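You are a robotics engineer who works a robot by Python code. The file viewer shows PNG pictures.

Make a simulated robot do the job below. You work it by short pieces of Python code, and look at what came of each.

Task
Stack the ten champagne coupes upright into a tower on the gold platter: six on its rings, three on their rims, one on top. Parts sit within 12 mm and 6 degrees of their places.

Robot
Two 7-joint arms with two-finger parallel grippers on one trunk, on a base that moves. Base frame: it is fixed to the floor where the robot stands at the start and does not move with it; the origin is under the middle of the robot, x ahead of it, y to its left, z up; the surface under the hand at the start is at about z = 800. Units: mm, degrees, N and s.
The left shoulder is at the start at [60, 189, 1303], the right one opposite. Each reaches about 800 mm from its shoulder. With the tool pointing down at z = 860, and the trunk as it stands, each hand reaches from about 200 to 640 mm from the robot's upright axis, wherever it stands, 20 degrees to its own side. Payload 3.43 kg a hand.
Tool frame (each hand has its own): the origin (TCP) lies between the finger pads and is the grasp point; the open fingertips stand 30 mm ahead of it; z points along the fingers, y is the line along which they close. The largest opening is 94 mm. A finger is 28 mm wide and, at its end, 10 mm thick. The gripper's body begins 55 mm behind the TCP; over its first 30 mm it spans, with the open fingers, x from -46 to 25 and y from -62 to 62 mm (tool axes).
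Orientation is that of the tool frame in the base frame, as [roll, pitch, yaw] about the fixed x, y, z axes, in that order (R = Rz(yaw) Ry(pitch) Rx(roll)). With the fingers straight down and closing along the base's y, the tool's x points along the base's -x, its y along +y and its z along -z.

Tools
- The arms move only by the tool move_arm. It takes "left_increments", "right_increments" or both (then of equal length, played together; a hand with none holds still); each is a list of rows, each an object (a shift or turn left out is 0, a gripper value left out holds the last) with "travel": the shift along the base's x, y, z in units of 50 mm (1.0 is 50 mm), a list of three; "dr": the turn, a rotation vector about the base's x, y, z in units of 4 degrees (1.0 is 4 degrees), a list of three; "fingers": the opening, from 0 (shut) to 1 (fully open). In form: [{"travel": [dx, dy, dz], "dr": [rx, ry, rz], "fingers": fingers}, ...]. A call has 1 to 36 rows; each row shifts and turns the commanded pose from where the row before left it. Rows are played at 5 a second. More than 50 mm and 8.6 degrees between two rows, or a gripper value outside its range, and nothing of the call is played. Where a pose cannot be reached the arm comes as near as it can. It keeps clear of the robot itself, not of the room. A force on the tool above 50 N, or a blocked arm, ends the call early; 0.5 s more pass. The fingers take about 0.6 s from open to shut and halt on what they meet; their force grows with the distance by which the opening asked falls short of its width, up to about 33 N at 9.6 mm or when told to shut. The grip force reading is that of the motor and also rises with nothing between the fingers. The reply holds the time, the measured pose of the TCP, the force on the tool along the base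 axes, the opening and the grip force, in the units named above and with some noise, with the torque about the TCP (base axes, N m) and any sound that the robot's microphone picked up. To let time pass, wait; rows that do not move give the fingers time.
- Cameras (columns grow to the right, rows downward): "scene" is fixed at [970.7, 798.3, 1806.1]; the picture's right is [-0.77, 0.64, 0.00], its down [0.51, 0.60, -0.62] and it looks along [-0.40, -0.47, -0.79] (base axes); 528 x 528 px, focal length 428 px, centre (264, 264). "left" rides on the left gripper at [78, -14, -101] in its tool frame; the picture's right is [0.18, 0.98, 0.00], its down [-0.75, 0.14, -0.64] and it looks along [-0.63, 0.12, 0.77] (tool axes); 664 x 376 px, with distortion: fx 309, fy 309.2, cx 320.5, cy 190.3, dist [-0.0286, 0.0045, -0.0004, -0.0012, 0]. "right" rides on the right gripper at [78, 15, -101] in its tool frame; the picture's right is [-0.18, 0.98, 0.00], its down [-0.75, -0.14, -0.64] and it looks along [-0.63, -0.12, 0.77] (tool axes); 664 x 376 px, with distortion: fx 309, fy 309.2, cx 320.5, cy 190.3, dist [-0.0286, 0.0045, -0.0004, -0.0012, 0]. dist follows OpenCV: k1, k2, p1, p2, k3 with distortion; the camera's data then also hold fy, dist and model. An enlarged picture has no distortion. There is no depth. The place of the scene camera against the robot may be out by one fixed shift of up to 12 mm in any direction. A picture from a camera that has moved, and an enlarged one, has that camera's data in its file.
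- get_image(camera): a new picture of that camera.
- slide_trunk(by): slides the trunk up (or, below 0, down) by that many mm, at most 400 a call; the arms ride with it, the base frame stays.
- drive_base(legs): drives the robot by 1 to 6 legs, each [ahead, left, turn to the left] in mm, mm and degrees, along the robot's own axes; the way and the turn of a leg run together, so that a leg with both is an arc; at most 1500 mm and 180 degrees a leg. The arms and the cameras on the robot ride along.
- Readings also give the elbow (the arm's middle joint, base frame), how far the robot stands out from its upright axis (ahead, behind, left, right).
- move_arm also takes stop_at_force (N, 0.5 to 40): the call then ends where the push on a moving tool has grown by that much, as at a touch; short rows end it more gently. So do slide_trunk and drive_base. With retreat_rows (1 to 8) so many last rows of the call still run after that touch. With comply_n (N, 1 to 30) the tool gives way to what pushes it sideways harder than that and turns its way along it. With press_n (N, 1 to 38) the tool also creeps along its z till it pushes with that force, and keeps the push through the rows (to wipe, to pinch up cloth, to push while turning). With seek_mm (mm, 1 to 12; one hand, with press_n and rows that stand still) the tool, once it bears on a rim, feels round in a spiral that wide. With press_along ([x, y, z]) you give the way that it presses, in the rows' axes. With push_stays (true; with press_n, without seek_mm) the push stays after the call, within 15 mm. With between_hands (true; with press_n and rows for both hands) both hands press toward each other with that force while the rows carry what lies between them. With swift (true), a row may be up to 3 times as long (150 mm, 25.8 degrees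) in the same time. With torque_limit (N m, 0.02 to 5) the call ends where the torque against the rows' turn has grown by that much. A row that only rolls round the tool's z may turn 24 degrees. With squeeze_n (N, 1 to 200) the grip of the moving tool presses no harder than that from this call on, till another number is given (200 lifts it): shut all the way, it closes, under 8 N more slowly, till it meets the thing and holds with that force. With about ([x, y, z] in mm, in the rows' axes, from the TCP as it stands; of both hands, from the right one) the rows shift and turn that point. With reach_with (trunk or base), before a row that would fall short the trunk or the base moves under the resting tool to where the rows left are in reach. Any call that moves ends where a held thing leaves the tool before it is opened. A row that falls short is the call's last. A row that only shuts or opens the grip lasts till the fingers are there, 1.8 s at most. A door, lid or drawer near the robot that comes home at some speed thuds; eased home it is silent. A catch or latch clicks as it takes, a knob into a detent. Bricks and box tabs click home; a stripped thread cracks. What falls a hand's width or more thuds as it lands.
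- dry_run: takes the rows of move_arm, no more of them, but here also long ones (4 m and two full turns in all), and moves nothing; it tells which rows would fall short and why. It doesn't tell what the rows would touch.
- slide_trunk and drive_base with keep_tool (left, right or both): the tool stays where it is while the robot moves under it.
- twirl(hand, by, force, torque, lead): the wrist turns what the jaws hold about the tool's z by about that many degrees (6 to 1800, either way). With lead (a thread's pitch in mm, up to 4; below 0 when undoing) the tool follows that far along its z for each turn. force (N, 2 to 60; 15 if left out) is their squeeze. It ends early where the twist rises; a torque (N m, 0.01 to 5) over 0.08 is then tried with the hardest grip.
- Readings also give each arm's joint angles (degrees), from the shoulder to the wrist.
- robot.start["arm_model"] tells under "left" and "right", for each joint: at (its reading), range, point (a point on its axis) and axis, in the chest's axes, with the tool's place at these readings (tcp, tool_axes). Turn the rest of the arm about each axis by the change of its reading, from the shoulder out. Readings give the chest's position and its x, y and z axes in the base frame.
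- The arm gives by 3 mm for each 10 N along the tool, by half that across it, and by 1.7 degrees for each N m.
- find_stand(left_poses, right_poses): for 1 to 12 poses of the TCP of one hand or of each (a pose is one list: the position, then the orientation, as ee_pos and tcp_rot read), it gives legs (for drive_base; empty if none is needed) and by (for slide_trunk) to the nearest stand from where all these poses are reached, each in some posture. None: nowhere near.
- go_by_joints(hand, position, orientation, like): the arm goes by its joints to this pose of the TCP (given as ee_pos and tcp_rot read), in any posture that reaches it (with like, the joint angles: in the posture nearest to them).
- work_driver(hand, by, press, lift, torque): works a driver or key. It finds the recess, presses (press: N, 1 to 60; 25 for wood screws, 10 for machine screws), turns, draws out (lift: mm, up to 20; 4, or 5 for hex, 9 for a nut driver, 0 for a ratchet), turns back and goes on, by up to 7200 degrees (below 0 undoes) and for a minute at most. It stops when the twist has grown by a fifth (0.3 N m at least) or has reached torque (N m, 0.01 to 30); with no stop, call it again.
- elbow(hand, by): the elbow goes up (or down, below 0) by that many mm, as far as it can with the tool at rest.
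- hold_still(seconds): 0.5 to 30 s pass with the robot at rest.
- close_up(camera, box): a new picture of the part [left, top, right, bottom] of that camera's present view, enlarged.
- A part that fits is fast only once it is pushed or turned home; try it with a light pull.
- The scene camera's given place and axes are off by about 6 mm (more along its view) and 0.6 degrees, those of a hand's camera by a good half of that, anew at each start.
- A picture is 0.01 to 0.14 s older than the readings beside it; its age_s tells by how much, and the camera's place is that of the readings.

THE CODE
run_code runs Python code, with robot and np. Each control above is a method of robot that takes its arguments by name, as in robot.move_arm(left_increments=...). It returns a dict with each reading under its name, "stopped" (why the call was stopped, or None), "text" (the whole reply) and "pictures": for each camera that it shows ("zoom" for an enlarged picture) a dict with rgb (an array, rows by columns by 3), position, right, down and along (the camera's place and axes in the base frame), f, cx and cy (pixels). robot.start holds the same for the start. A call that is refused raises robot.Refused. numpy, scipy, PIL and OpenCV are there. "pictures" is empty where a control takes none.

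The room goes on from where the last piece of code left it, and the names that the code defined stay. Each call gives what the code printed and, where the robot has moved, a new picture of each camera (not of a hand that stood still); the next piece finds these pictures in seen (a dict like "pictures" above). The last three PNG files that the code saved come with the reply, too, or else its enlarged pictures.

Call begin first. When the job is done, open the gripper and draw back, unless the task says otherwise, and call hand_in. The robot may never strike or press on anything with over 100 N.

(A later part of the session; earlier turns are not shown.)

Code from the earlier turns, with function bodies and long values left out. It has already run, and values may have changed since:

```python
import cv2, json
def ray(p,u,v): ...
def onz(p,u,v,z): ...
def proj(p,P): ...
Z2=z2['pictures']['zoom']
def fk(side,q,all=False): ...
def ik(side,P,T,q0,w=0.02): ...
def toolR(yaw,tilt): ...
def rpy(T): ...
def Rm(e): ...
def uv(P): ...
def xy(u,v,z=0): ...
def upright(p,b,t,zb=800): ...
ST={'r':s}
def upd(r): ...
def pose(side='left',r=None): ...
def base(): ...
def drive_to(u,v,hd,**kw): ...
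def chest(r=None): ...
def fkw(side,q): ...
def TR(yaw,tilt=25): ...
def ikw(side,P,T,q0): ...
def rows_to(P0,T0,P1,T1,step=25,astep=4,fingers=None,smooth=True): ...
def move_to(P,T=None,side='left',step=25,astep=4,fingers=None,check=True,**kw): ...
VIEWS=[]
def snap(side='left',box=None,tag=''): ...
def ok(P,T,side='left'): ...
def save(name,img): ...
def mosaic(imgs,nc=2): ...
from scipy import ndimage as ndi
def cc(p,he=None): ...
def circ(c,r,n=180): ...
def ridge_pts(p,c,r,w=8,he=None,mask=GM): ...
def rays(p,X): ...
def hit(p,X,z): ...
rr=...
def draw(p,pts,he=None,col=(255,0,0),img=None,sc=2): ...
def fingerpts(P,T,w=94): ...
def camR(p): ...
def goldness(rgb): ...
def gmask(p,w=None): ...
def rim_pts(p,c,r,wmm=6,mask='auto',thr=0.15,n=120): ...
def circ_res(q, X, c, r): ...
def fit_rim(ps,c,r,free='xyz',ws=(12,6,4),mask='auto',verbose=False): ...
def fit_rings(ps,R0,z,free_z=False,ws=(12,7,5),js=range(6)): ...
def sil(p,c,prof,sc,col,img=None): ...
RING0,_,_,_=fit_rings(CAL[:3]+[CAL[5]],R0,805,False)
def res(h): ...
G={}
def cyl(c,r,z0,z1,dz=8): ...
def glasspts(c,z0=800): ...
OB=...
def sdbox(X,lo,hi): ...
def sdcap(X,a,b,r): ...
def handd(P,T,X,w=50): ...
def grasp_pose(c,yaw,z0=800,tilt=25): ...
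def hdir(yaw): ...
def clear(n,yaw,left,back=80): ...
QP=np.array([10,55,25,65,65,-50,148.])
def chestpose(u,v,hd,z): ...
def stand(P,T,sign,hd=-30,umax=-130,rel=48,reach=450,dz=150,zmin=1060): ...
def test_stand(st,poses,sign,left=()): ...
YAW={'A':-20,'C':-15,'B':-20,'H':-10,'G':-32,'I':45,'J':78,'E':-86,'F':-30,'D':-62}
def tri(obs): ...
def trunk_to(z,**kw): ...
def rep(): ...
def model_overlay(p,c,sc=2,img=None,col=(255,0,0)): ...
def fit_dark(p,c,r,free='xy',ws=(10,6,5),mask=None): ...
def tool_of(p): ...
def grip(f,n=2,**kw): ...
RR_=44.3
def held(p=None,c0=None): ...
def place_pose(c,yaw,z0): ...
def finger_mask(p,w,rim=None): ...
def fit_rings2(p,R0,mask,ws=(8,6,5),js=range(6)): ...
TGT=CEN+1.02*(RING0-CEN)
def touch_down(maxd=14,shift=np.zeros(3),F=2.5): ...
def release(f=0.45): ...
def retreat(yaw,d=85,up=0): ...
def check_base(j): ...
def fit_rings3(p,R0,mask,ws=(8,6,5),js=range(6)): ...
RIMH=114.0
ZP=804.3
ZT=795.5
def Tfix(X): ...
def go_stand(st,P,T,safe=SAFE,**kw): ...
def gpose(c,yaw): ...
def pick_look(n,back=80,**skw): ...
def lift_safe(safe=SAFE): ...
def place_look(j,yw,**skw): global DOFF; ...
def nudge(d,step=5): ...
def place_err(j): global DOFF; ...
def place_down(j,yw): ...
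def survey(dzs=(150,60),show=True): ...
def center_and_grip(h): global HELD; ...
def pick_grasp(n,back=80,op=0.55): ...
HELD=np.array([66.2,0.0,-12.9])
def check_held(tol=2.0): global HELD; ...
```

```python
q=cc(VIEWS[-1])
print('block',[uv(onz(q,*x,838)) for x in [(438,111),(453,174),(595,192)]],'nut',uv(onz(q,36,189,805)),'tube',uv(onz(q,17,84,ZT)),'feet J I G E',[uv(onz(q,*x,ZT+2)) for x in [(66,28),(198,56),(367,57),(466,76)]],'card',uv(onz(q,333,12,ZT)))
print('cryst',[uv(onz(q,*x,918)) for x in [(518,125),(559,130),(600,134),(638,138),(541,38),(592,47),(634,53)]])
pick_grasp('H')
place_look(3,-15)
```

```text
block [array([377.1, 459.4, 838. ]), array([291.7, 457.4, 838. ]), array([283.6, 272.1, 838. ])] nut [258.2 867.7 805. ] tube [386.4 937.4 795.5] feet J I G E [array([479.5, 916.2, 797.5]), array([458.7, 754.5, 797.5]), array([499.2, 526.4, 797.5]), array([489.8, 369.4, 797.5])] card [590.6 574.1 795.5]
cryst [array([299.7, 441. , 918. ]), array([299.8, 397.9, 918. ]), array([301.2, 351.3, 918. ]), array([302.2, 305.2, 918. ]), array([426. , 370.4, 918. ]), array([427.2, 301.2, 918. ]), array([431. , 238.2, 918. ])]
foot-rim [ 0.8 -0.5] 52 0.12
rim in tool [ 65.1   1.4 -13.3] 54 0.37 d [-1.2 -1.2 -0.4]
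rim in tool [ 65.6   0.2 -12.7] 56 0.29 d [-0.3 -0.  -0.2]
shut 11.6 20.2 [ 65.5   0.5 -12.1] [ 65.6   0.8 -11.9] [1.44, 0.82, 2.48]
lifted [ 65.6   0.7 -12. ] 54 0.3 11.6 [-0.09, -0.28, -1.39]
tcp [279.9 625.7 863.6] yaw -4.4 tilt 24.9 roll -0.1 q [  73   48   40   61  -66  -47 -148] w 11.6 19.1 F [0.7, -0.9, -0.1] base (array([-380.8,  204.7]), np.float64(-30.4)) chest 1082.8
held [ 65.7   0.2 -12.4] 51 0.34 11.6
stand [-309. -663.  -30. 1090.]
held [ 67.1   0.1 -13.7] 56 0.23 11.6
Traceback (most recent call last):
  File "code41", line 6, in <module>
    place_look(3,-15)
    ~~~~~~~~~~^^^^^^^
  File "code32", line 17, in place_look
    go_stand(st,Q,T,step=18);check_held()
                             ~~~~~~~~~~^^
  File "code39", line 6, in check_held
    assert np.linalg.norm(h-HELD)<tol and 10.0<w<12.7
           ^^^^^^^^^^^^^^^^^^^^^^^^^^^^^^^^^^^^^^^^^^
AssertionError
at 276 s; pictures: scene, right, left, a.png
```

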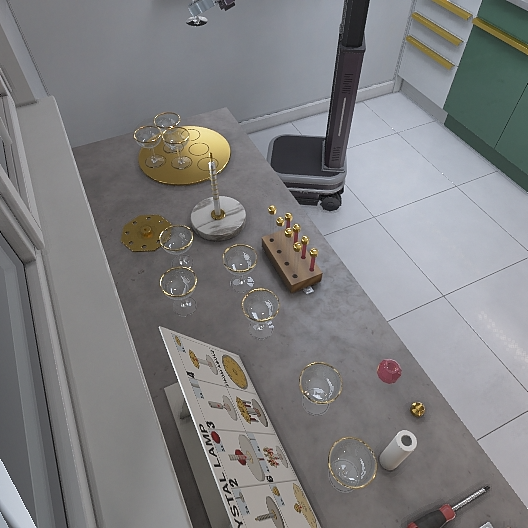

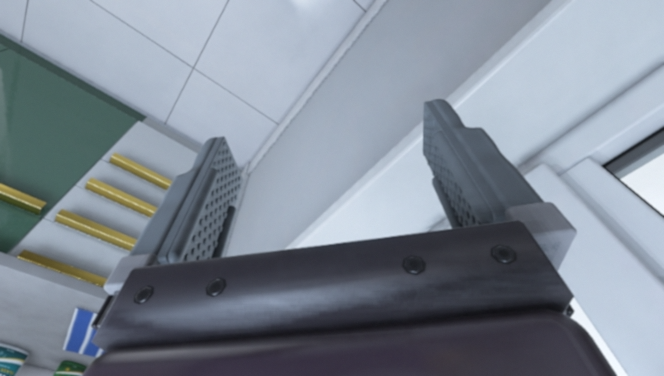

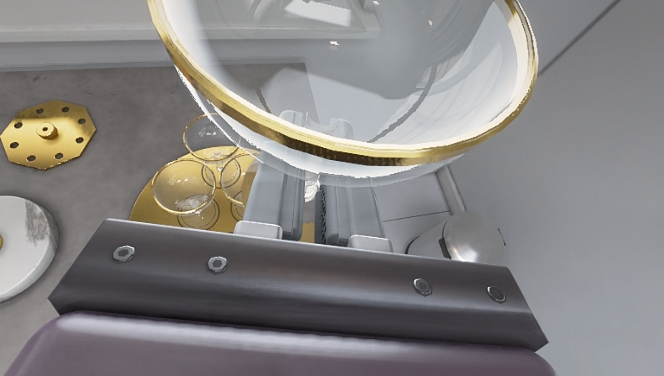

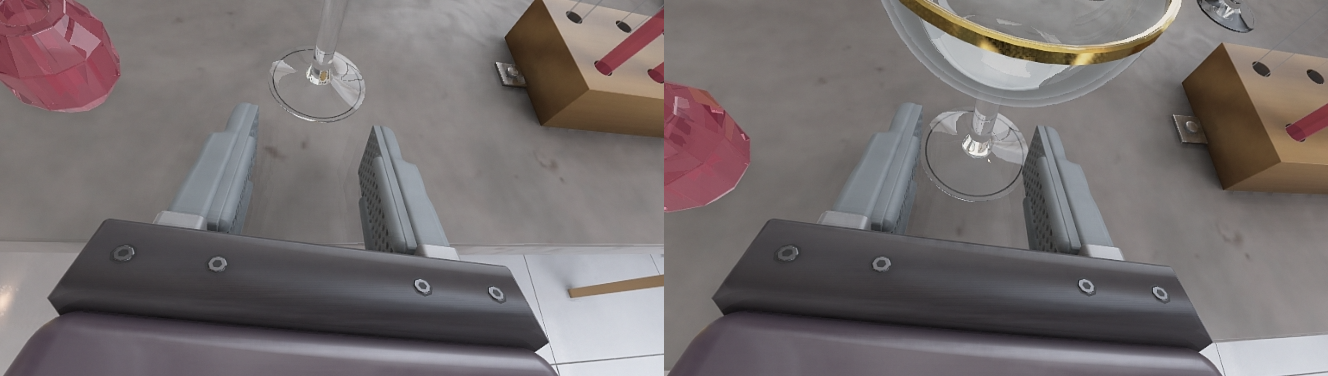

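```python
ims=[v['rgb'] for v in VIEWS[-3:]]
def edges(im): 
    g=ndi.gaussian_gradient_magnitude(np.log(im.astype(float)+20),[0.8,0.8,0]).sum(2); return np.clip(g*900,0,255)
E=np.stack([edges(i) for i in ims],2)
save('a.png',cv2.resize(E[:260,120:560].astype(np.uint8),None,fx=3,fy=3,interpolation=cv2.INTER_CUBIC))
```

```text
at 276 s; pictures: a.png
```

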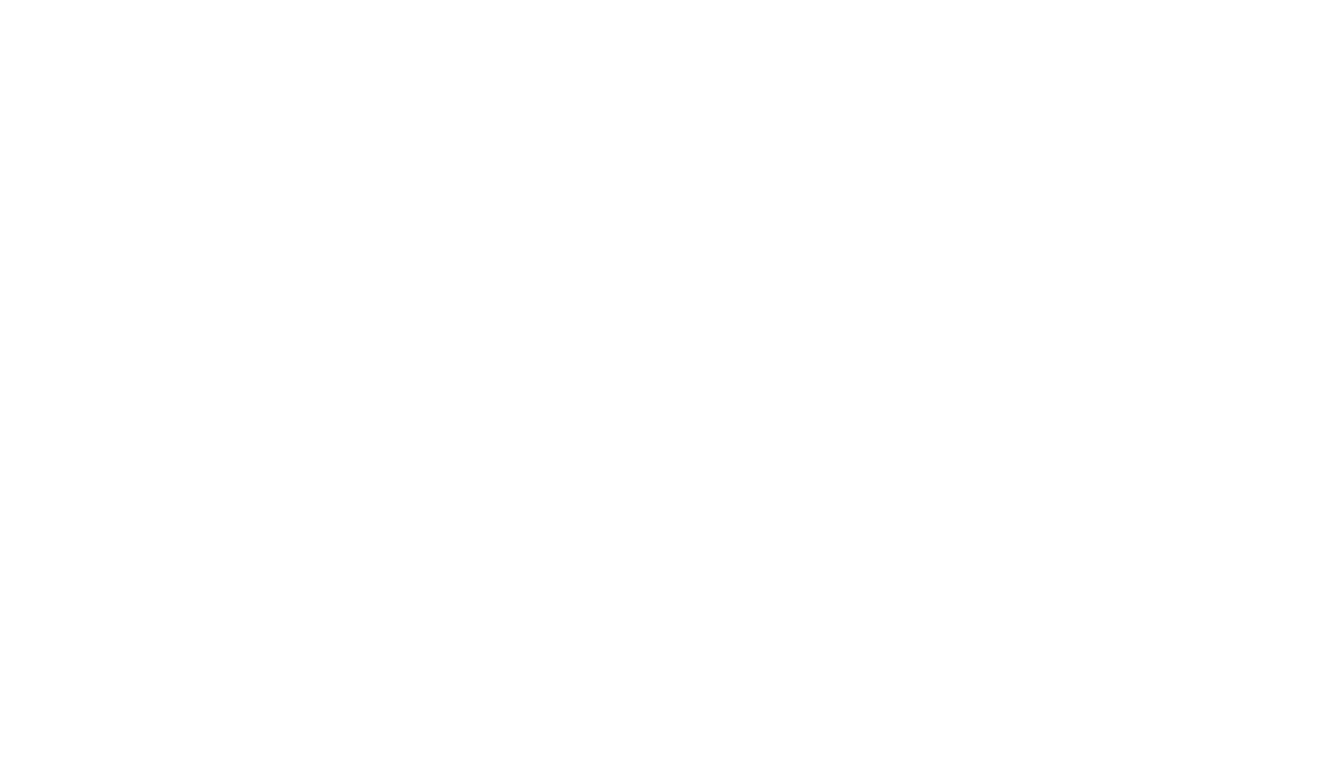

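```python
def edges(im): 
    g=sum(ndi.gaussian_gradient_magnitude(np.log(im[...,k].astype(float)+20),0.8) for k in range(3)); return np.clip(g*700,0,255)
E=np.stack([edges(i) for i in ims],2)
save('a.png',cv2.resize(E[:260,120:560].astype(np.uint8),None,fx=3,fy=3,interpolation=cv2.INTER_CUBIC))
```

```text
at 276 s; pictures: a.png
```

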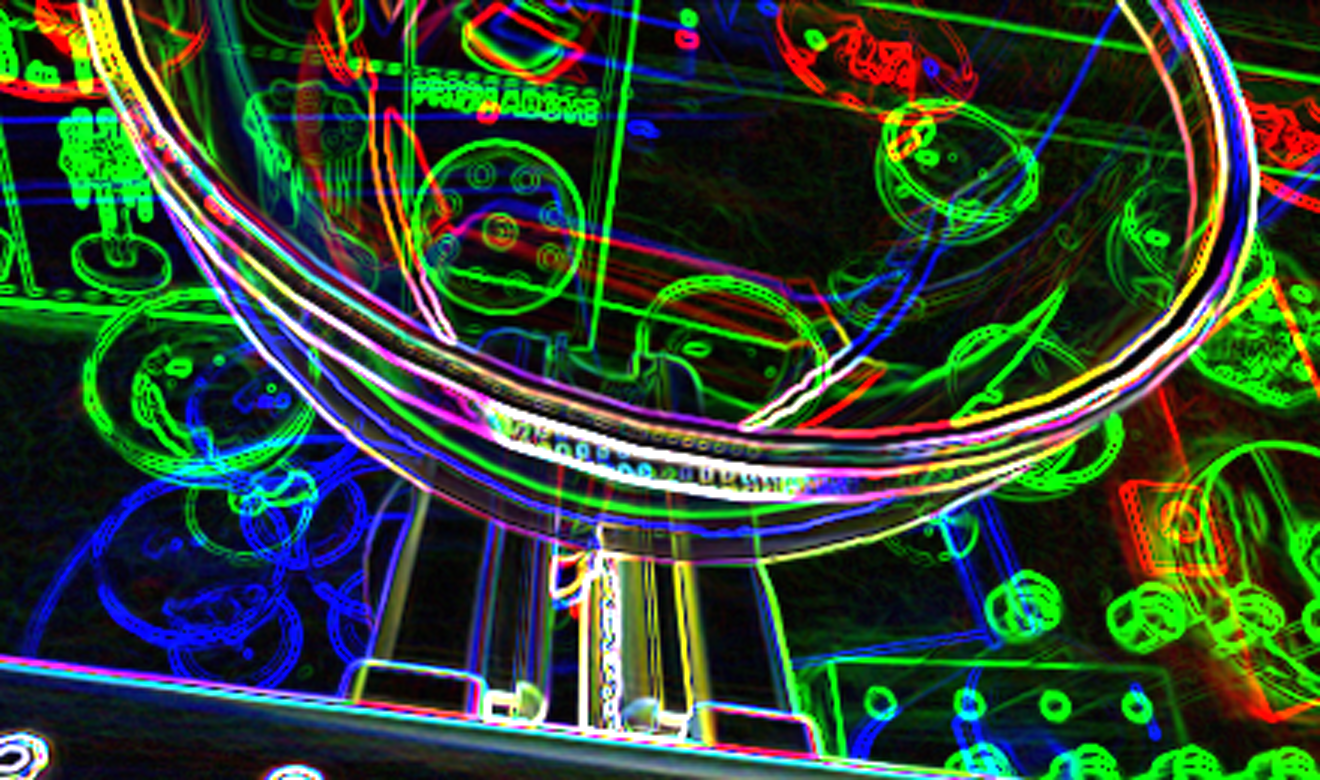

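```python
HELD=np.array([66.4,0.1,-12.9])
def check_held(tol=3.0):
    global HELD
    h,nn,e=held();w=ST['r']['left_grip_width'];print('held',h.round(1),nn,e,w)
    assert np.linalg.norm(h-HELD)<tol and 10.0<w<12.7
    if nn>=54 and e<0.19: HELD=h
    elif nn>=45: HELD=0.65*HELD+0.35*h
    return h
def place_look(j,yw,drive=True,**skw):
    global DOFF
    sg=1 if ST['r']['left_joint angles'][6]>0 else -1
    Pp,T=place_pose(TGT[j],yw,ZP);st=stand(Pp,T,sg,**skw);print('stand',np.round(st))
    Q=Pp-75*hdir(yw)+[0,0,140]
    if drive:
        lift_safe();check_held()
        go_stand(st,Q,T,step=18);check_held()
    upd(robot.slide_trunk(by=float(Q[2]-pose()[0][2])))
    p=snap();d,*info=fit_rings2(p,RING0,finger_mask(p,12,HELD),ws=(12,8,5));print('high',uv(d),info)
    assert np.linalg.norm(d)<10
    Pp,T=place_pose(TGT[j],yw,ZP)
    Q=Pp+d-75*hdir(yw)+[0,0,25];assert ok(Q,T);r=move_to(Q,T,step=14,check=False);assert not r['stopped'];rep()
    p=snap();d2,*info=fit_rings2(p,RING0+d,finger_mask(p,12,HELD));d=d+d2;print('low',uv(d),info)
    assert np.linalg.norm(d2)<5 and info[1]<0.5
    DOFF=d;img=None
    for k in range(6): img=draw(p,circ(RING0[k]+d,rr,60),img=img)
    save('a.png',img)
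place_look(3,-15,drive=False)
place_down(3,-15)
survey()
```

```text
stand [-309. -663.  -30. 1089.]
high [-0.1  2.1  0. ] [[(0, 22), (1, 32), (2, 77), (4, 69), (5, 69)], np.float64(0.22), array([0.13, 0.14])]
tcp [ 319.9 -308.6  876.6] yaw -14.9 tilt 25.2 roll 0.1 q [  72   41   44   69  -71  -53 -153] w 11.6 19.3 F [-0.1, 0.1, -1.9] base (array([-313.7, -675.8]), np.float64(-30.0)) chest 1093.4
low [0.7 2.  0. ] [[(1, 65), (2, 52), (3, 46), (4, 63), (5, 47)], np.float64(0.18), array([0.12, 0.12])]
err [19.7 -5.  -3.8] ringfit [-1.3  0.5  0. ] [[(0, 24), (1, 58), (2, 51), (3, 16), (4, 70)], np.float64(0.18), array([0.15, 0.12])]
err [ 2.3  0.1 -4.8] ringfit [ 1.2 -1.3  0. ] [[(0, 34), (1, 64), (2, 48), (3, 15), (4, 61)], np.float64(0.22), array([0.17, 0.13])]
touch: stopped in row 10 (left hand): the force on the tool changed z 854.7 F [0.4, 0.1, -0.1]
rim z 919.7 [-0.19, 0.2, -0.73]
tcp [ 316.6 -311.   855.7] yaw -15.0 tilt 24.8 roll -0.1 q [  72   44   45   66  -70  -54 -155] w 42.3 0.1 F [-0.4, -0.6, 1.0] base (array([-313.7, -675.8]), np.float64(-30.0)) chest 1093.4
1 foot - target [0.6 0.4] 21 0.22
2 foot - target [0.1 0.2] 11 0.32
3 foot - target [ 2.4 -1. ] 56 0.07
[0.4 1.6 0. ] 0.18 [(0, [0.6, 0.4], 31, 0.12), (1, [0.7, -1.4], 110, 0.31), (2, [0.8, -1.6], 111, 0.28), (3, [1.2, -0.5], 71, 0.2)]
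[1.1 1.8 0. ] 0.18 [(0, [1.1, 0.3], 120, 0.34), (1, [0.6, -1.8], 86, 0.27), (2, [1.0, -1.3], 62, 0.24), (3, [1.1, -0.7], 57, 0.18)]
at 299 s; pictures: scene, right, left, a.png, b.png
```

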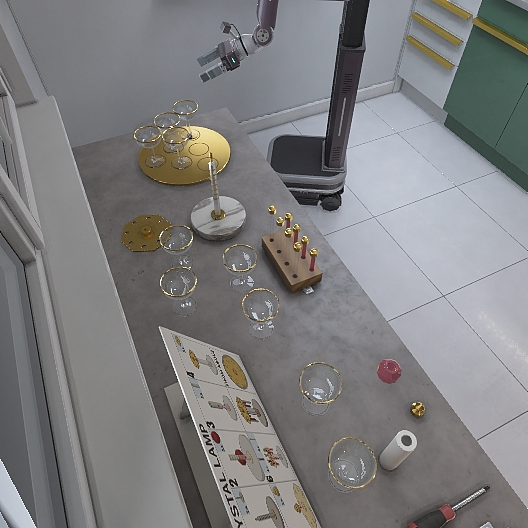

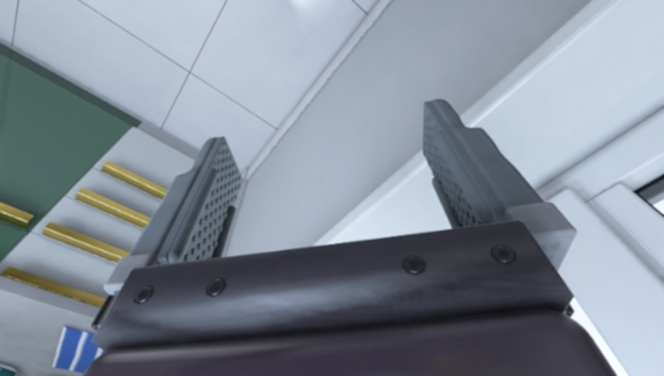

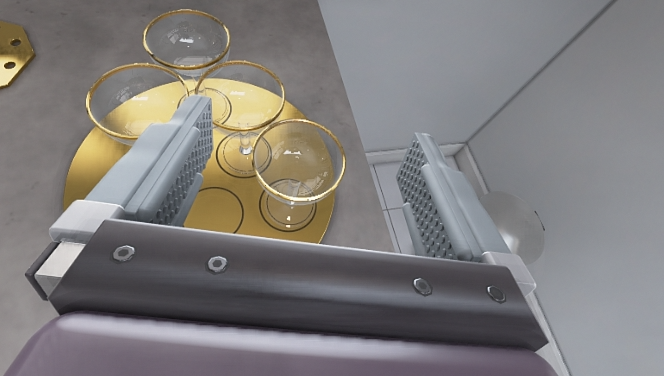

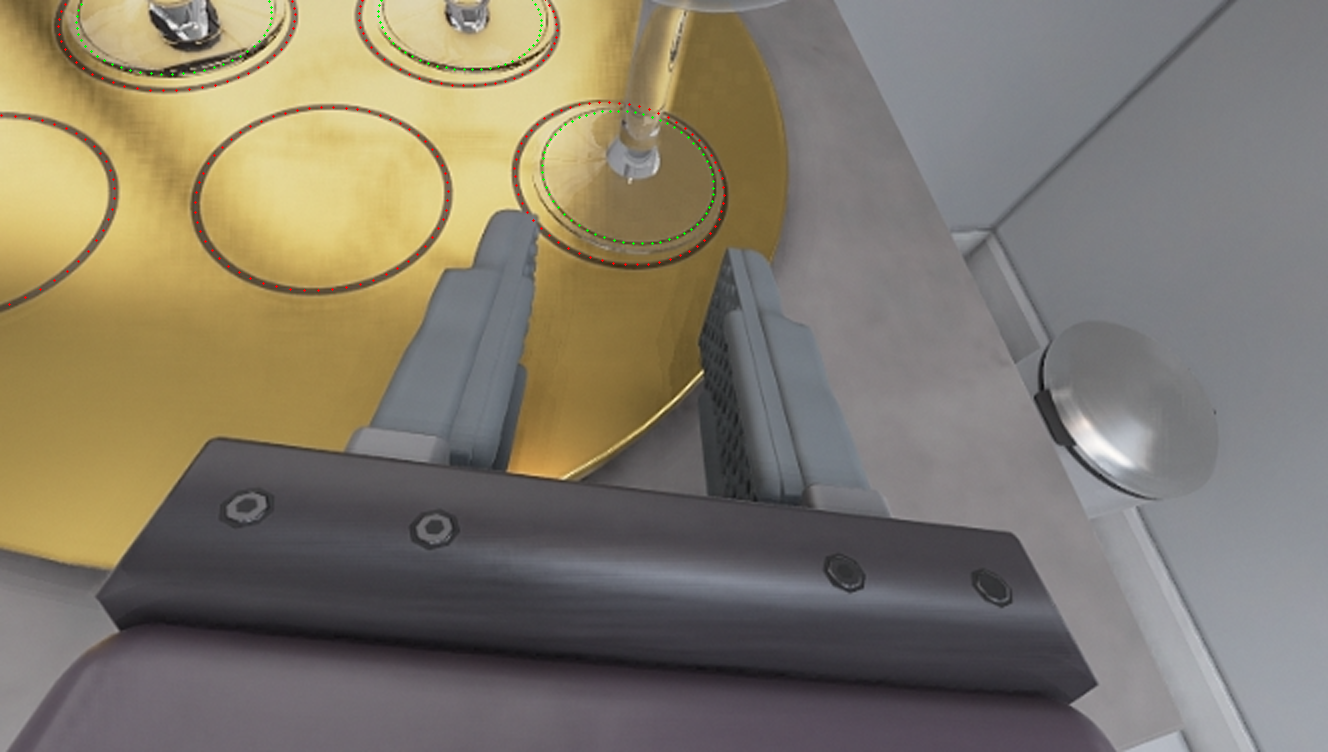

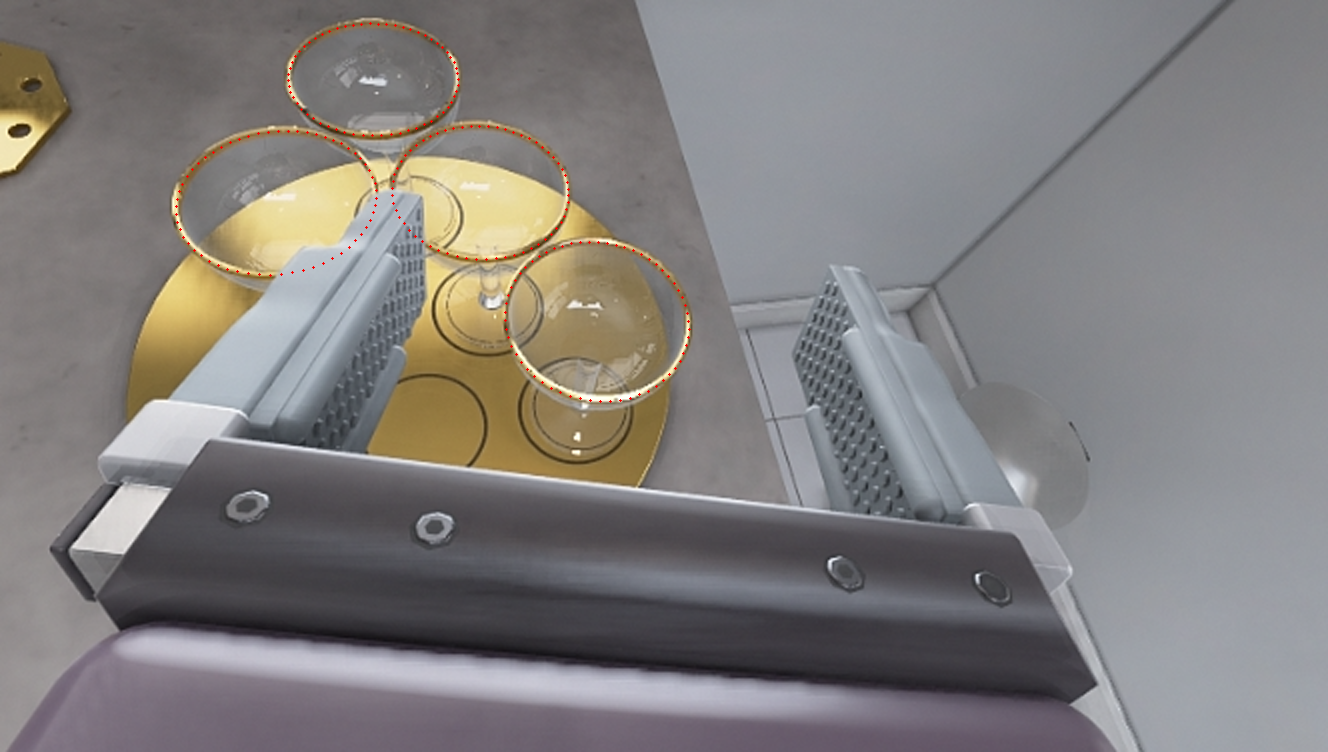

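```python
for nme,(u,v) in {'G':(498.5,525.5),'I':(458.5,754),'J':(479,917),'E':(489.5,369),'F':(658,377),'D':(619,233)}.items(): G[nme]=xy(u,v,ZT+RIMH)
OB['cryst']=np.concatenate([cyl(xy(300,v),12,840,930) for v in (441,398,351,305)]+[cyl(xy(355,v),13,840,978) for v in (438,392,346,300)])
OB['block']=np.array([xy(u,v,842) for u in np.arange(280,383,6) for v in np.arange(268,466,6)])
OB['tube']=cyl(xy(378,934),21,800,946);OB['ball']=cyl(xy(270,766),28,800,848);OB['nut']=cyl(xy(258,868),16,800,825)
OB['card']=np.array([xy(580+160*k,v,796+230*k) for k in np.linspace(0,1.1,20) for v in np.arange(565,1000,10)])
OB['driver']=np.array([xy(u,1058,832) for u in range(200,460,10)])
def clear(n,yaw,left,back=80):
    P,T=gpose(G[n],yaw); best=(999,'')
    obs=dict(OB); obs.update({k:glasspts(G[k],ZT) for k in left if k!=n})
    for k,X in obs.items():
        X=X[np.linalg.norm(X[:,:2]-P[:2],axis=1)<450]
        if not len(X): continue
        for Q in [P-b*hdir(yaw)+[0,0,h] for b,h in [(0,0),(back/2,0),(back,0),(0,60),(0,130),(back,60),(back,130)]]:
            d=handd(Q,T,X).min()
            if d<best[0]: best=(d,k)
    return best
left=list('DEFGIJ')
for n in 'GIJEFD':
    print(n,[(yw,int(c_[0]),c_[1][:4]) for yw in range(YAW[n]-15,YAW[n]+16,5) for c_ in [clear(n,yw,left)]])
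    yw=YAW[n];sg=1 if yw>20 else -1;P,T=gpose(G[n],yw);st=stand(P,T,sg);left.remove(n);print(np.round(st))
    test_stand(st,[(P,T),(P-80*hdir(yw),T)],sg,left)
```

```text
G [(-47, 19, 'I'), (-42, 25, 'ball'), (-37, 31, 'ball'), (-32, 42, 'ball'), (-27, 49, 'bloc'), (-22, 42, 'bloc'), (-17, 34, 'bloc')]
[-250.  375.  -30. 1081.]
    [  46   55   29   68  -63  -49 -152] 0.0 arm clr 82 I
    [  55   48   35   78  -66  -56 -161] 0.0 arm clr 52 ball
I [(30, 14, 'ball'), (35, 27, 'ball'), (40, 40, 'ball'), (45, 46, 'crys'), (50, 25, 'crys'), (55, 8, 'crys'), (60, -3, 'crys')]
[-279.  501.  -30. 1081.]
    [ 27  55  29  68  63 -49 152] 0.0 arm clr 105 ball
    [ 18  48  35  78  66 -56 161] 0.0 arm clr 56 cryst
J [(63, 22, 'tube'), (68, 29, 'tube'), (73, 35, 'tube'), (78, 36, 'tube'), (83, 36, 'tube'), (88, 35, 'tube'), (93, 34, 'tube')]
[-130.  393.  -30. 1081.]
    [ 55  58  26  65  71 -50 148] 0.0 arm clr 115 ball
    [ 46  51  32  75  74 -57 156] 0.0 arm clr 134 cryst
E [(-101, 20, 'card'), (-96, 32, 'card'), (-91, 44, 'card'), (-86, 39, 'bloc'), (-81, 30, 'bloc'), (-76, 20, 'bloc'), (-71, 10, 'bloc')]
[-130.  617.  -30. 1081.]
    [   9   65   19   59  -86  -55 -139] 0.0 arm clr 104 cryst
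    [  18   60   24   66  -90  -60 -146] 0.0 arm clr 115 card
F [(-45, 29, 'card'), (-40, 41, 'card'), (-35, 49, 'crys'), (-30, 24, 'crys'), (-25, 0, 'crys'), (-20, -22, 'crys'), (-15, -41, 'crys')]
[-130.  243.  -30. 1081.]
    [  42   61   24   61  -62  -44 -147] 0.0 arm clr 23 cryst
    [  50   51   33   73  -62  -52 -158] 0.0 arm clr 15 cryst
D [(-77, 50, 'card'), (-72, 70, 'card'), (-67, 72, 'lamp'), (-62, 63, 'crys'), (-57, 39, 'crys'), (-52, 17, 'crys'), (-47, -2, 'crys')]
[-130.  338.  -30. 1081.]
    [  23   70   16   54  -81  -49 -135] 0.0 arm clr 37 cryst
    [  31   61   23   65  -81  -55 -145] 0.0 arm clr 34 cryst
at 299 s; pictures: none, as the robot has not moved
```

```python
lift_safe();YAW['G']=-29
st=pick_look('G')
```

```text
stand [-249.  344.  -30. 1081.]
tcp [414.2 571.9 994.6] yaw -28.8 tilt 25.1 roll 0.1 q [  58   19   42   84  -78  -50 -140] w 93.9 0.0 F [0.4, 0.6, -0.1] base (array([-245.1,  349.8]), np.float64(-30.3)) chest 1082.2
G rim [496.6 520.3 909.8] 114 0.19 was [498.5 525.5 909.5]
at 313 s; pictures: scene, right, left, a.png
```

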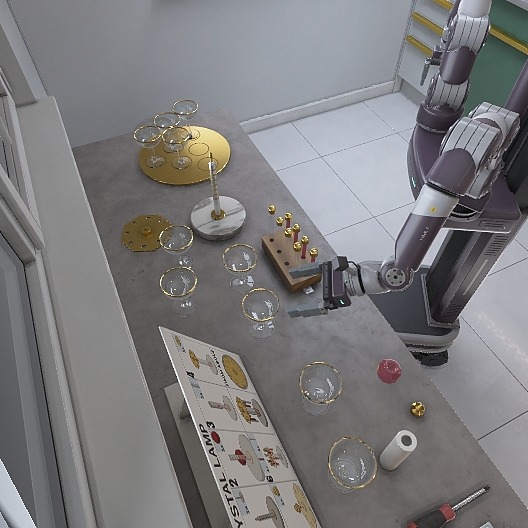

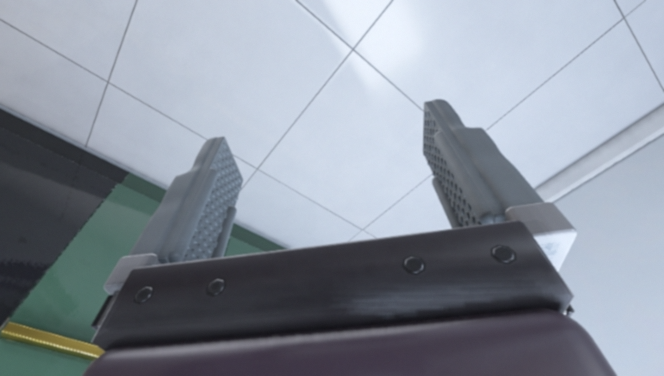

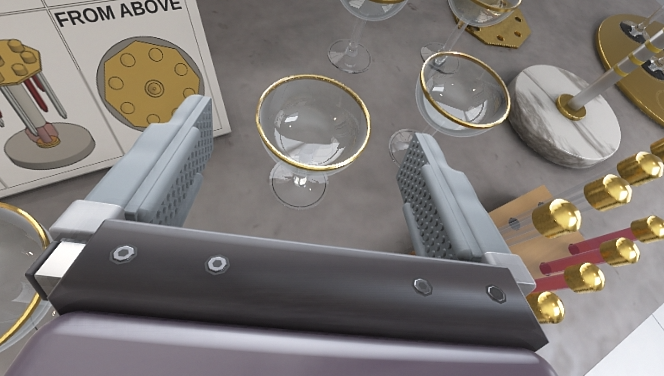

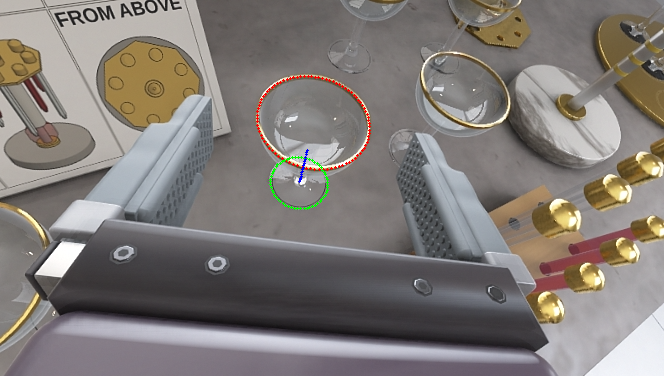

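```python
vG=VIEWS[-1]
vH=[v for v in VIEWS if v['side']=='left' and abs(uv(v['tcp'][0])[1]-633.5)<1 and abs(v['tcp'][0][2]-994.4)<1][0]
for a,b in [((541,38),(562,216)),((592,47),(616,190)),((634,53),(652,166))]: print('tall',uv(tri([(vH,a),(vG,b)])))
for a,b in [((518,125),(549,305)),((559,130),(591,275)),((600,134),(624,249)),((638,138),(652,226))]: print('short',uv(tri([(vH,a),(vG,b)])))
print('card corner',uv(tri([(vH,(333,12)),(vG,(230,131))])),'card edge',uv(tri([(vG,(194,0)),(Z2,(57,247))])))
for nme,px in (('E',(465,90)),): print(nme,uv(fit_rim([vG],onz(cc(vG),*px,909.5),RR_,'xy')[0][:3]))
print('F foot',uv(onz(cc(vG),348,56,ZT+2)),'D foot',uv(onz(cc(vG),441,57,ZT+2)))
print(clear('G',-29,list('DEFGIJ')))
pick_grasp('G')
place_look(4,-25)
```

```text
tall [357.2 435.1 963.4]
tall [356.  385.1 965. ]
tall [358.4 338.4 965.1]
short [306.6 430.  911.7]
short [308.  382.6 911.3]
short [309.7 334.  910.4]
short [311.7 284.2 908.9]
card corner [580.6 573.5 802.1] card edge [719.5 525.2 895.8]
E [489.4 367.1 909.5]
F foot [658.8 377.8 797.5] D foot [623.3 230.1 797.5]
(np.float64(47.12747446171501), 'block')
foot-rim [-0.2  1.1] 61 0.07
rim in tool [ 69.3   1.6 -12.8] 53 0.17 d [ 0.4 -1.8  3.2]
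rim in tool [ 65.8   0.1 -12.7] 59 0.22 d [-0.1  0.2 -0. ]
shut 11.0 21.2 [ 65.2   0.1 -12.5] [ 65.1   0.2 -13.3] [0.0, 0.17, -0.05]
lifted [ 65.    0.1 -13.2] 58 0.19 11.0 [-0.45, 0.03, -1.48]
tcp [480.6 530.2 864.6] yaw -28.8 tilt 25.0 roll -0.0 q [  48   44   43   62  -64  -47 -150] w 11.0 21.2 F [-0.5, -1.2, -1.0] base (array([-245.1,  349.8]), np.float64(-30.3)) chest 1082.2
stand [-336. -466.  -30. 1090.]
held [ 65.6   0.2 -13.9] 57 0.19 11.0
held [ 65.6  -0.1 -13.4] 54 0.26 11.0
high [1.6 0.8 0. ] [[(0, 58), (1, 14), (2, 44), (3, 2), (5, 45)], np.float64(0.06), array([0.13, 0.13])]
tcp [ 323.2 -202.5  877.7] yaw -25.0 tilt 25.3 roll 0.1 q [  61   37   48   70  -68  -53 -155] w 11.0 21.4 F [-0.5, 0.7, -1.8] base (array([-337.8, -458.1]), np.float64(-30.5)) chest 1092.3
low [0.4 0.4 0. ] [[(1, 65), (2, 40), (3, 52), (4, 46), (5, 68)], np.float64(0.16), array([0.11, 0.12])]
at 345 s; pictures: scene, right, left, a.png
```

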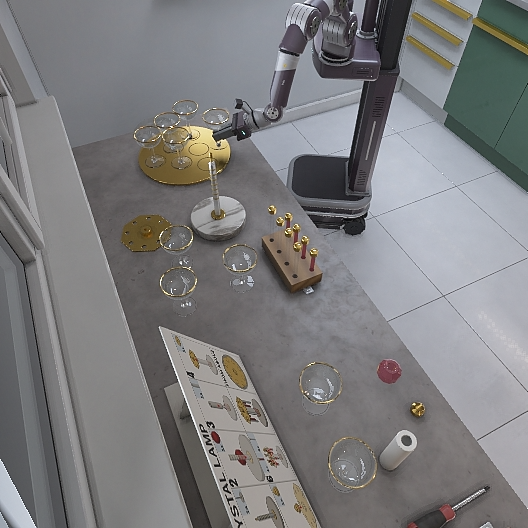

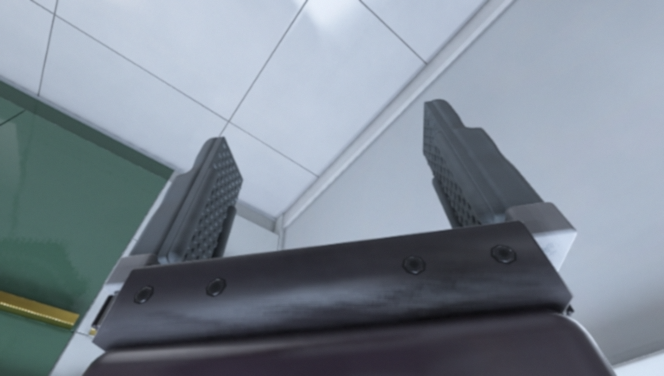

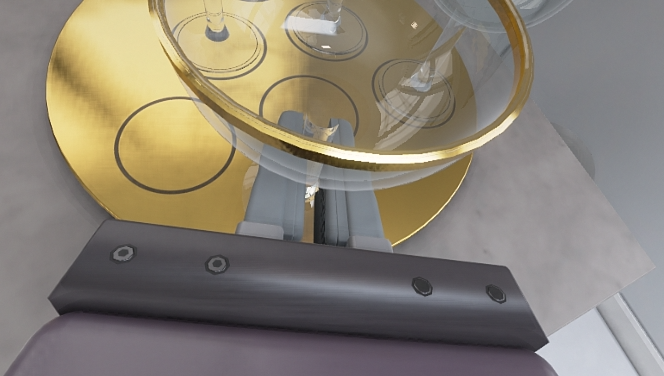

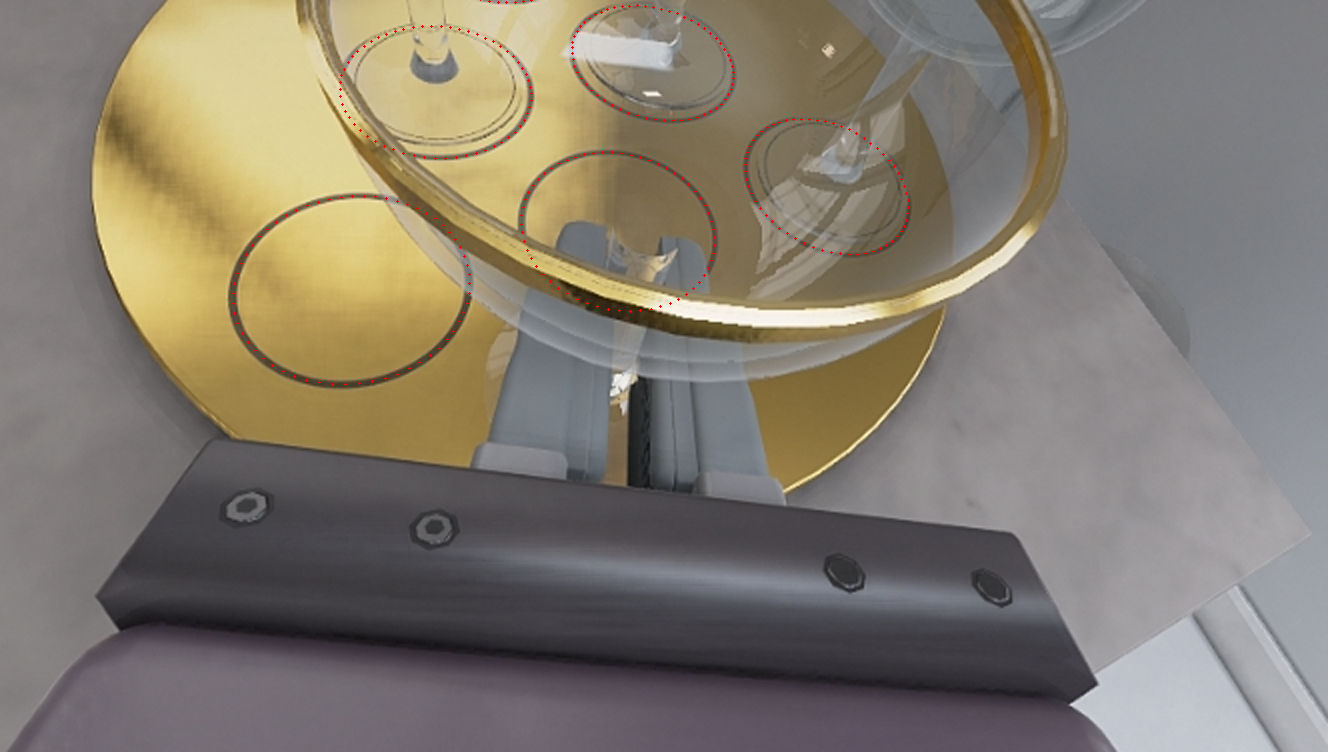

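```python
place_down(4,-25)
survey()
```

```text
err [17.  -9.6 -4.8] ringfit [-0.1 -0.1  0. ] [[(0, 39), (1, 69), (2, 58), (3, 27), (4, 12), (5, 57)], np.float64(0.1), array([0.11, 0.1 ])]
err [ 1.2 -1.7 -4.6] ringfit [ 0.6 -0.7  0. ] [[(0, 51), (1, 61), (2, 62), (3, 45), (4, 7), (5, 48)], np.float64(0.11), array([0.11, 0.1 ])]
touch: stopped in row 11 (left hand): the force on the tool changed z 855.9 F [-0.1, 0.7, -0.6]
rim z 920.3 [-0.33, 0.1, -0.61]
tcp [ 318.2 -201.6  856.2] yaw -24.6 tilt 24.9 roll -0.3 q [  61   40   50   67  -67  -54 -158] w 42.2 0.1 F [0.6, -0.7, 0.0] base (array([-337.8, -458.1]), np.float64(-30.5)) chest 1092.3
1 foot - target [-0.3 -0.3] 21 0.37
2 foot - target [ 0.1 -0. ] 31 0.26
3 foot - target [0.4 0. ] 19 0.32
4 foot - target [ 2.5 -1.4] 81 0.17
[ 2.2 -0.9  0. ] 0.16 [(0, [1.0, 0.2], 37, 0.16), (1, [1.0, -1.5], 117, 0.3), (2, [0.9, -1.3], 95, 0.35), (3, [1.7, -0.5], 100, 0.24), (4, [0.5, -1.0], 58, 0.29)]
[ 1.5 -0.4  0. ] 0.17 [(0, [1.3, 0.2], 120, 0.37), (1, [0.7, -1.6], 99, 0.28), (2, [0.7, -1.2], 68, 0.27), (3, [1.9, -0.2], 65, 0.26), (4, [0.6, -1.2], 27, 0.28)]
at 360 s; pictures: scene, right, left, a.png, b.png
```

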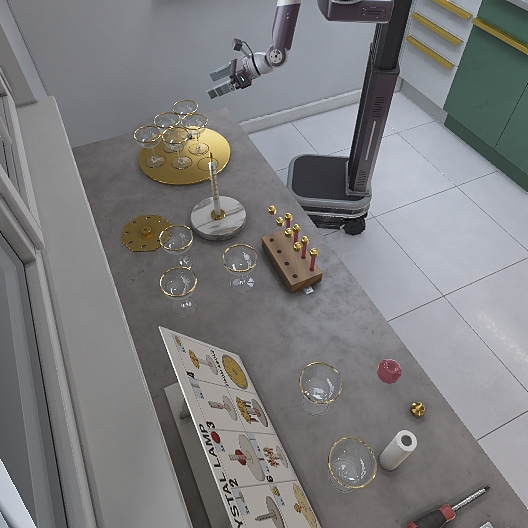

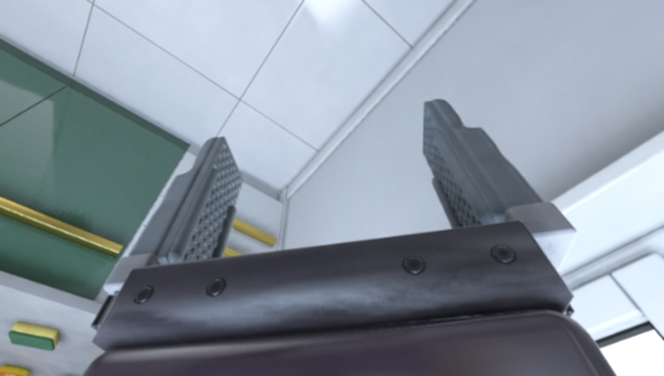

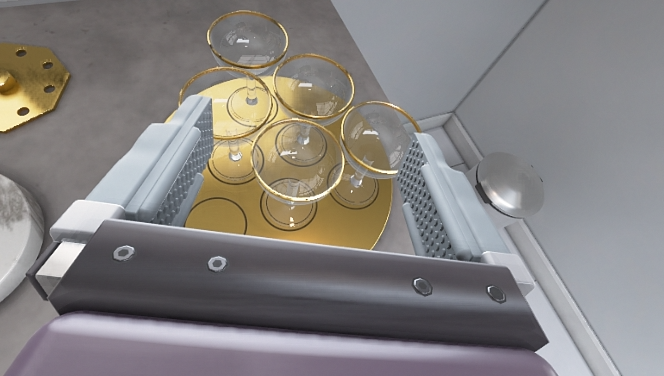

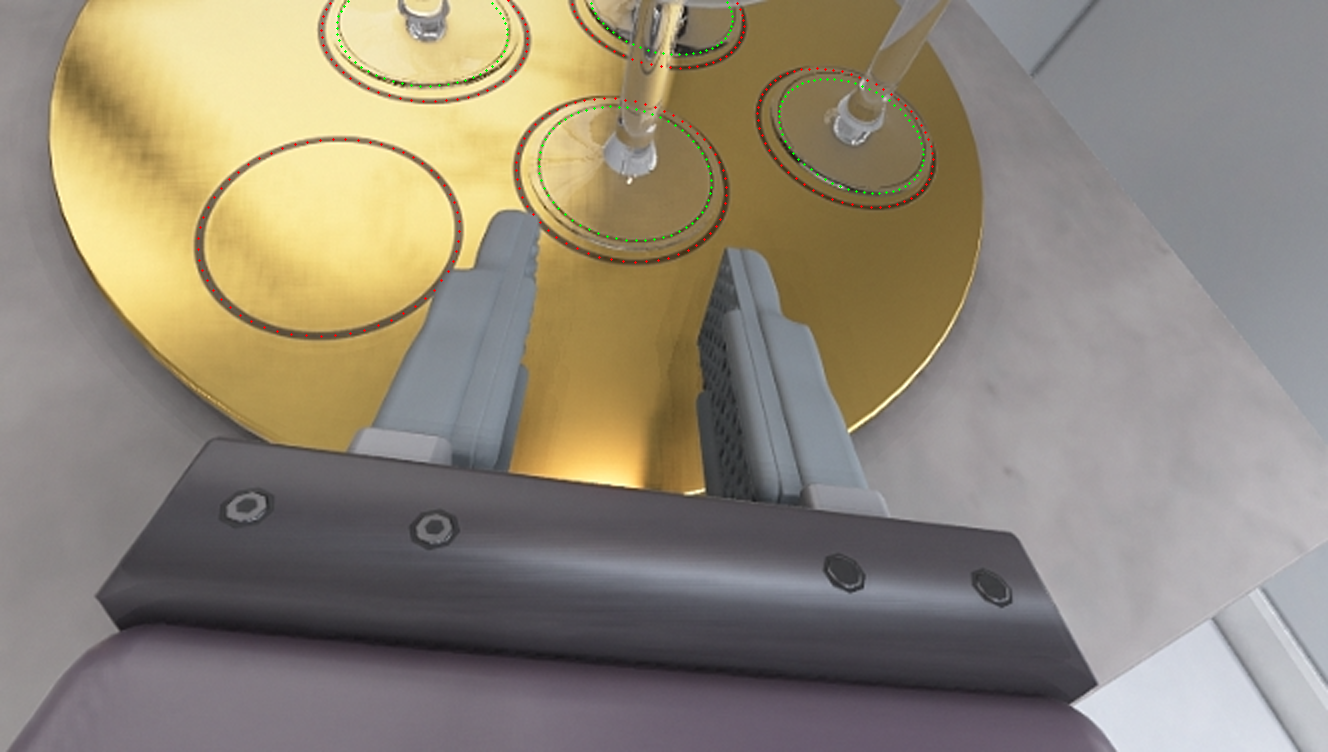

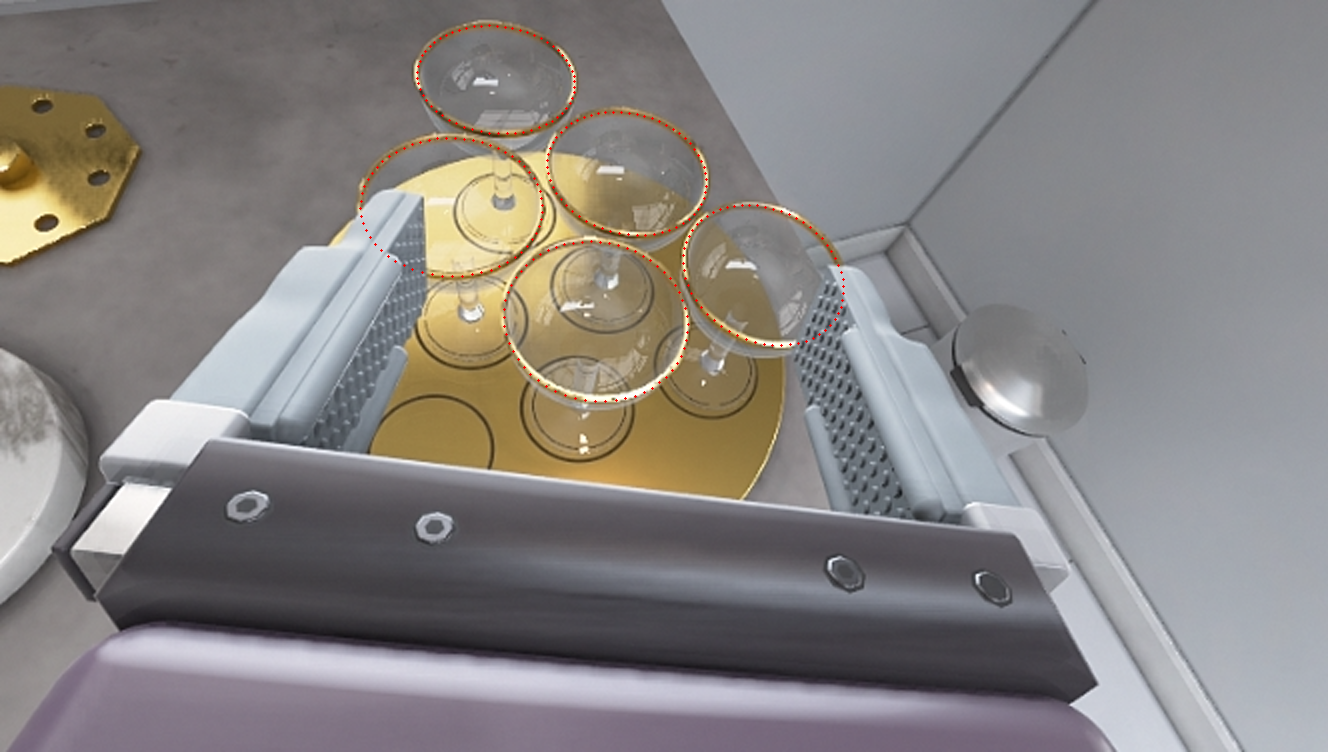

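```python
lift_safe()
YAW['I']=43;Pg,T=gpose(G['I'],43);st=stand(Pg,T,1);print(st)
trunk_to(1330);P,T0=pose();move_to(P+[0,0,1240-P[2]],T0,check=False);rep()
drive_to(-450,500,-30);rep()
c1,A1=chestpose(*st);c0,A0=chest();Pl=Pg-80*hdir(43)+[0,0,150]
Pa=c0+A0@(A1.T@(Pl-c1));Ta=Tfix(A0@A1.T@T)
q,e=ikw('left',Pa,Ta,QP);print(uv(Pa),q.round(),e)
r=upd(robot.go_by_joints(hand='left',position=Pa.tolist(),orientation=rpy(Ta).tolist(),like=q.tolist()));rep()
assert r['left_joint angles'][6]>90
st=pick_look('I')
```

```text
(np.float64(-282.7867028027873), np.float64(521.6475007034243), -30, np.float64(1081.1283322193694))
tcp [ 318.3 -203.  1238.8] yaw -24.6 tilt 25.0 roll -0.3 q [  61   19   44   81  -77  -50 -141] w 93.9 0.0 F [-0.6, 0.5, 0.2] base (array([-337.8, -458.1]), np.float64(-30.5)) chest 1334.1
tcp [ 221.6  733.2 1239.5] yaw -24.7 tilt 25.0 roll -0.3 q [  61   19   44   81  -77  -50 -141] w 93.9 0.1 F [0.1, -1.0, 0.2] base (array([-434.8,  477.7]), np.float64(-30.5)) chest 1333.8
[ 236.6  639.8 1247.2] [ 16.  28.  27.  92.  76. -51. 144.] 0.005282189159890228
tcp [ 236.5  637.8 1246.8] yaw 42.6 tilt 25.2 roll 0.0 q [ 16  25  33  88  77 -51 143] w 93.9 0.0 F [-0.6, -0.1, -0.5] base (array([-434.8,  477.6]), np.float64(-30.5)) chest 1338.7
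stand [-283.  522.  -30. 1081.]
tcp [389.5 688.7 993.7] yaw 42.9 tilt 24.9 roll -0.0 q [ 17  24  33  88  77 -51 143] w 93.9 0.0 F [-0.3, 0.2, 0.2] base (array([-283.3,  524.9]), np.float64(-30.2)) chest 1080.7
I rim [458.2 754.2 909.1] 119 0.12 was [458.5 754.  909.5]
at 382 s; pictures: scene, right, left, a.png
```

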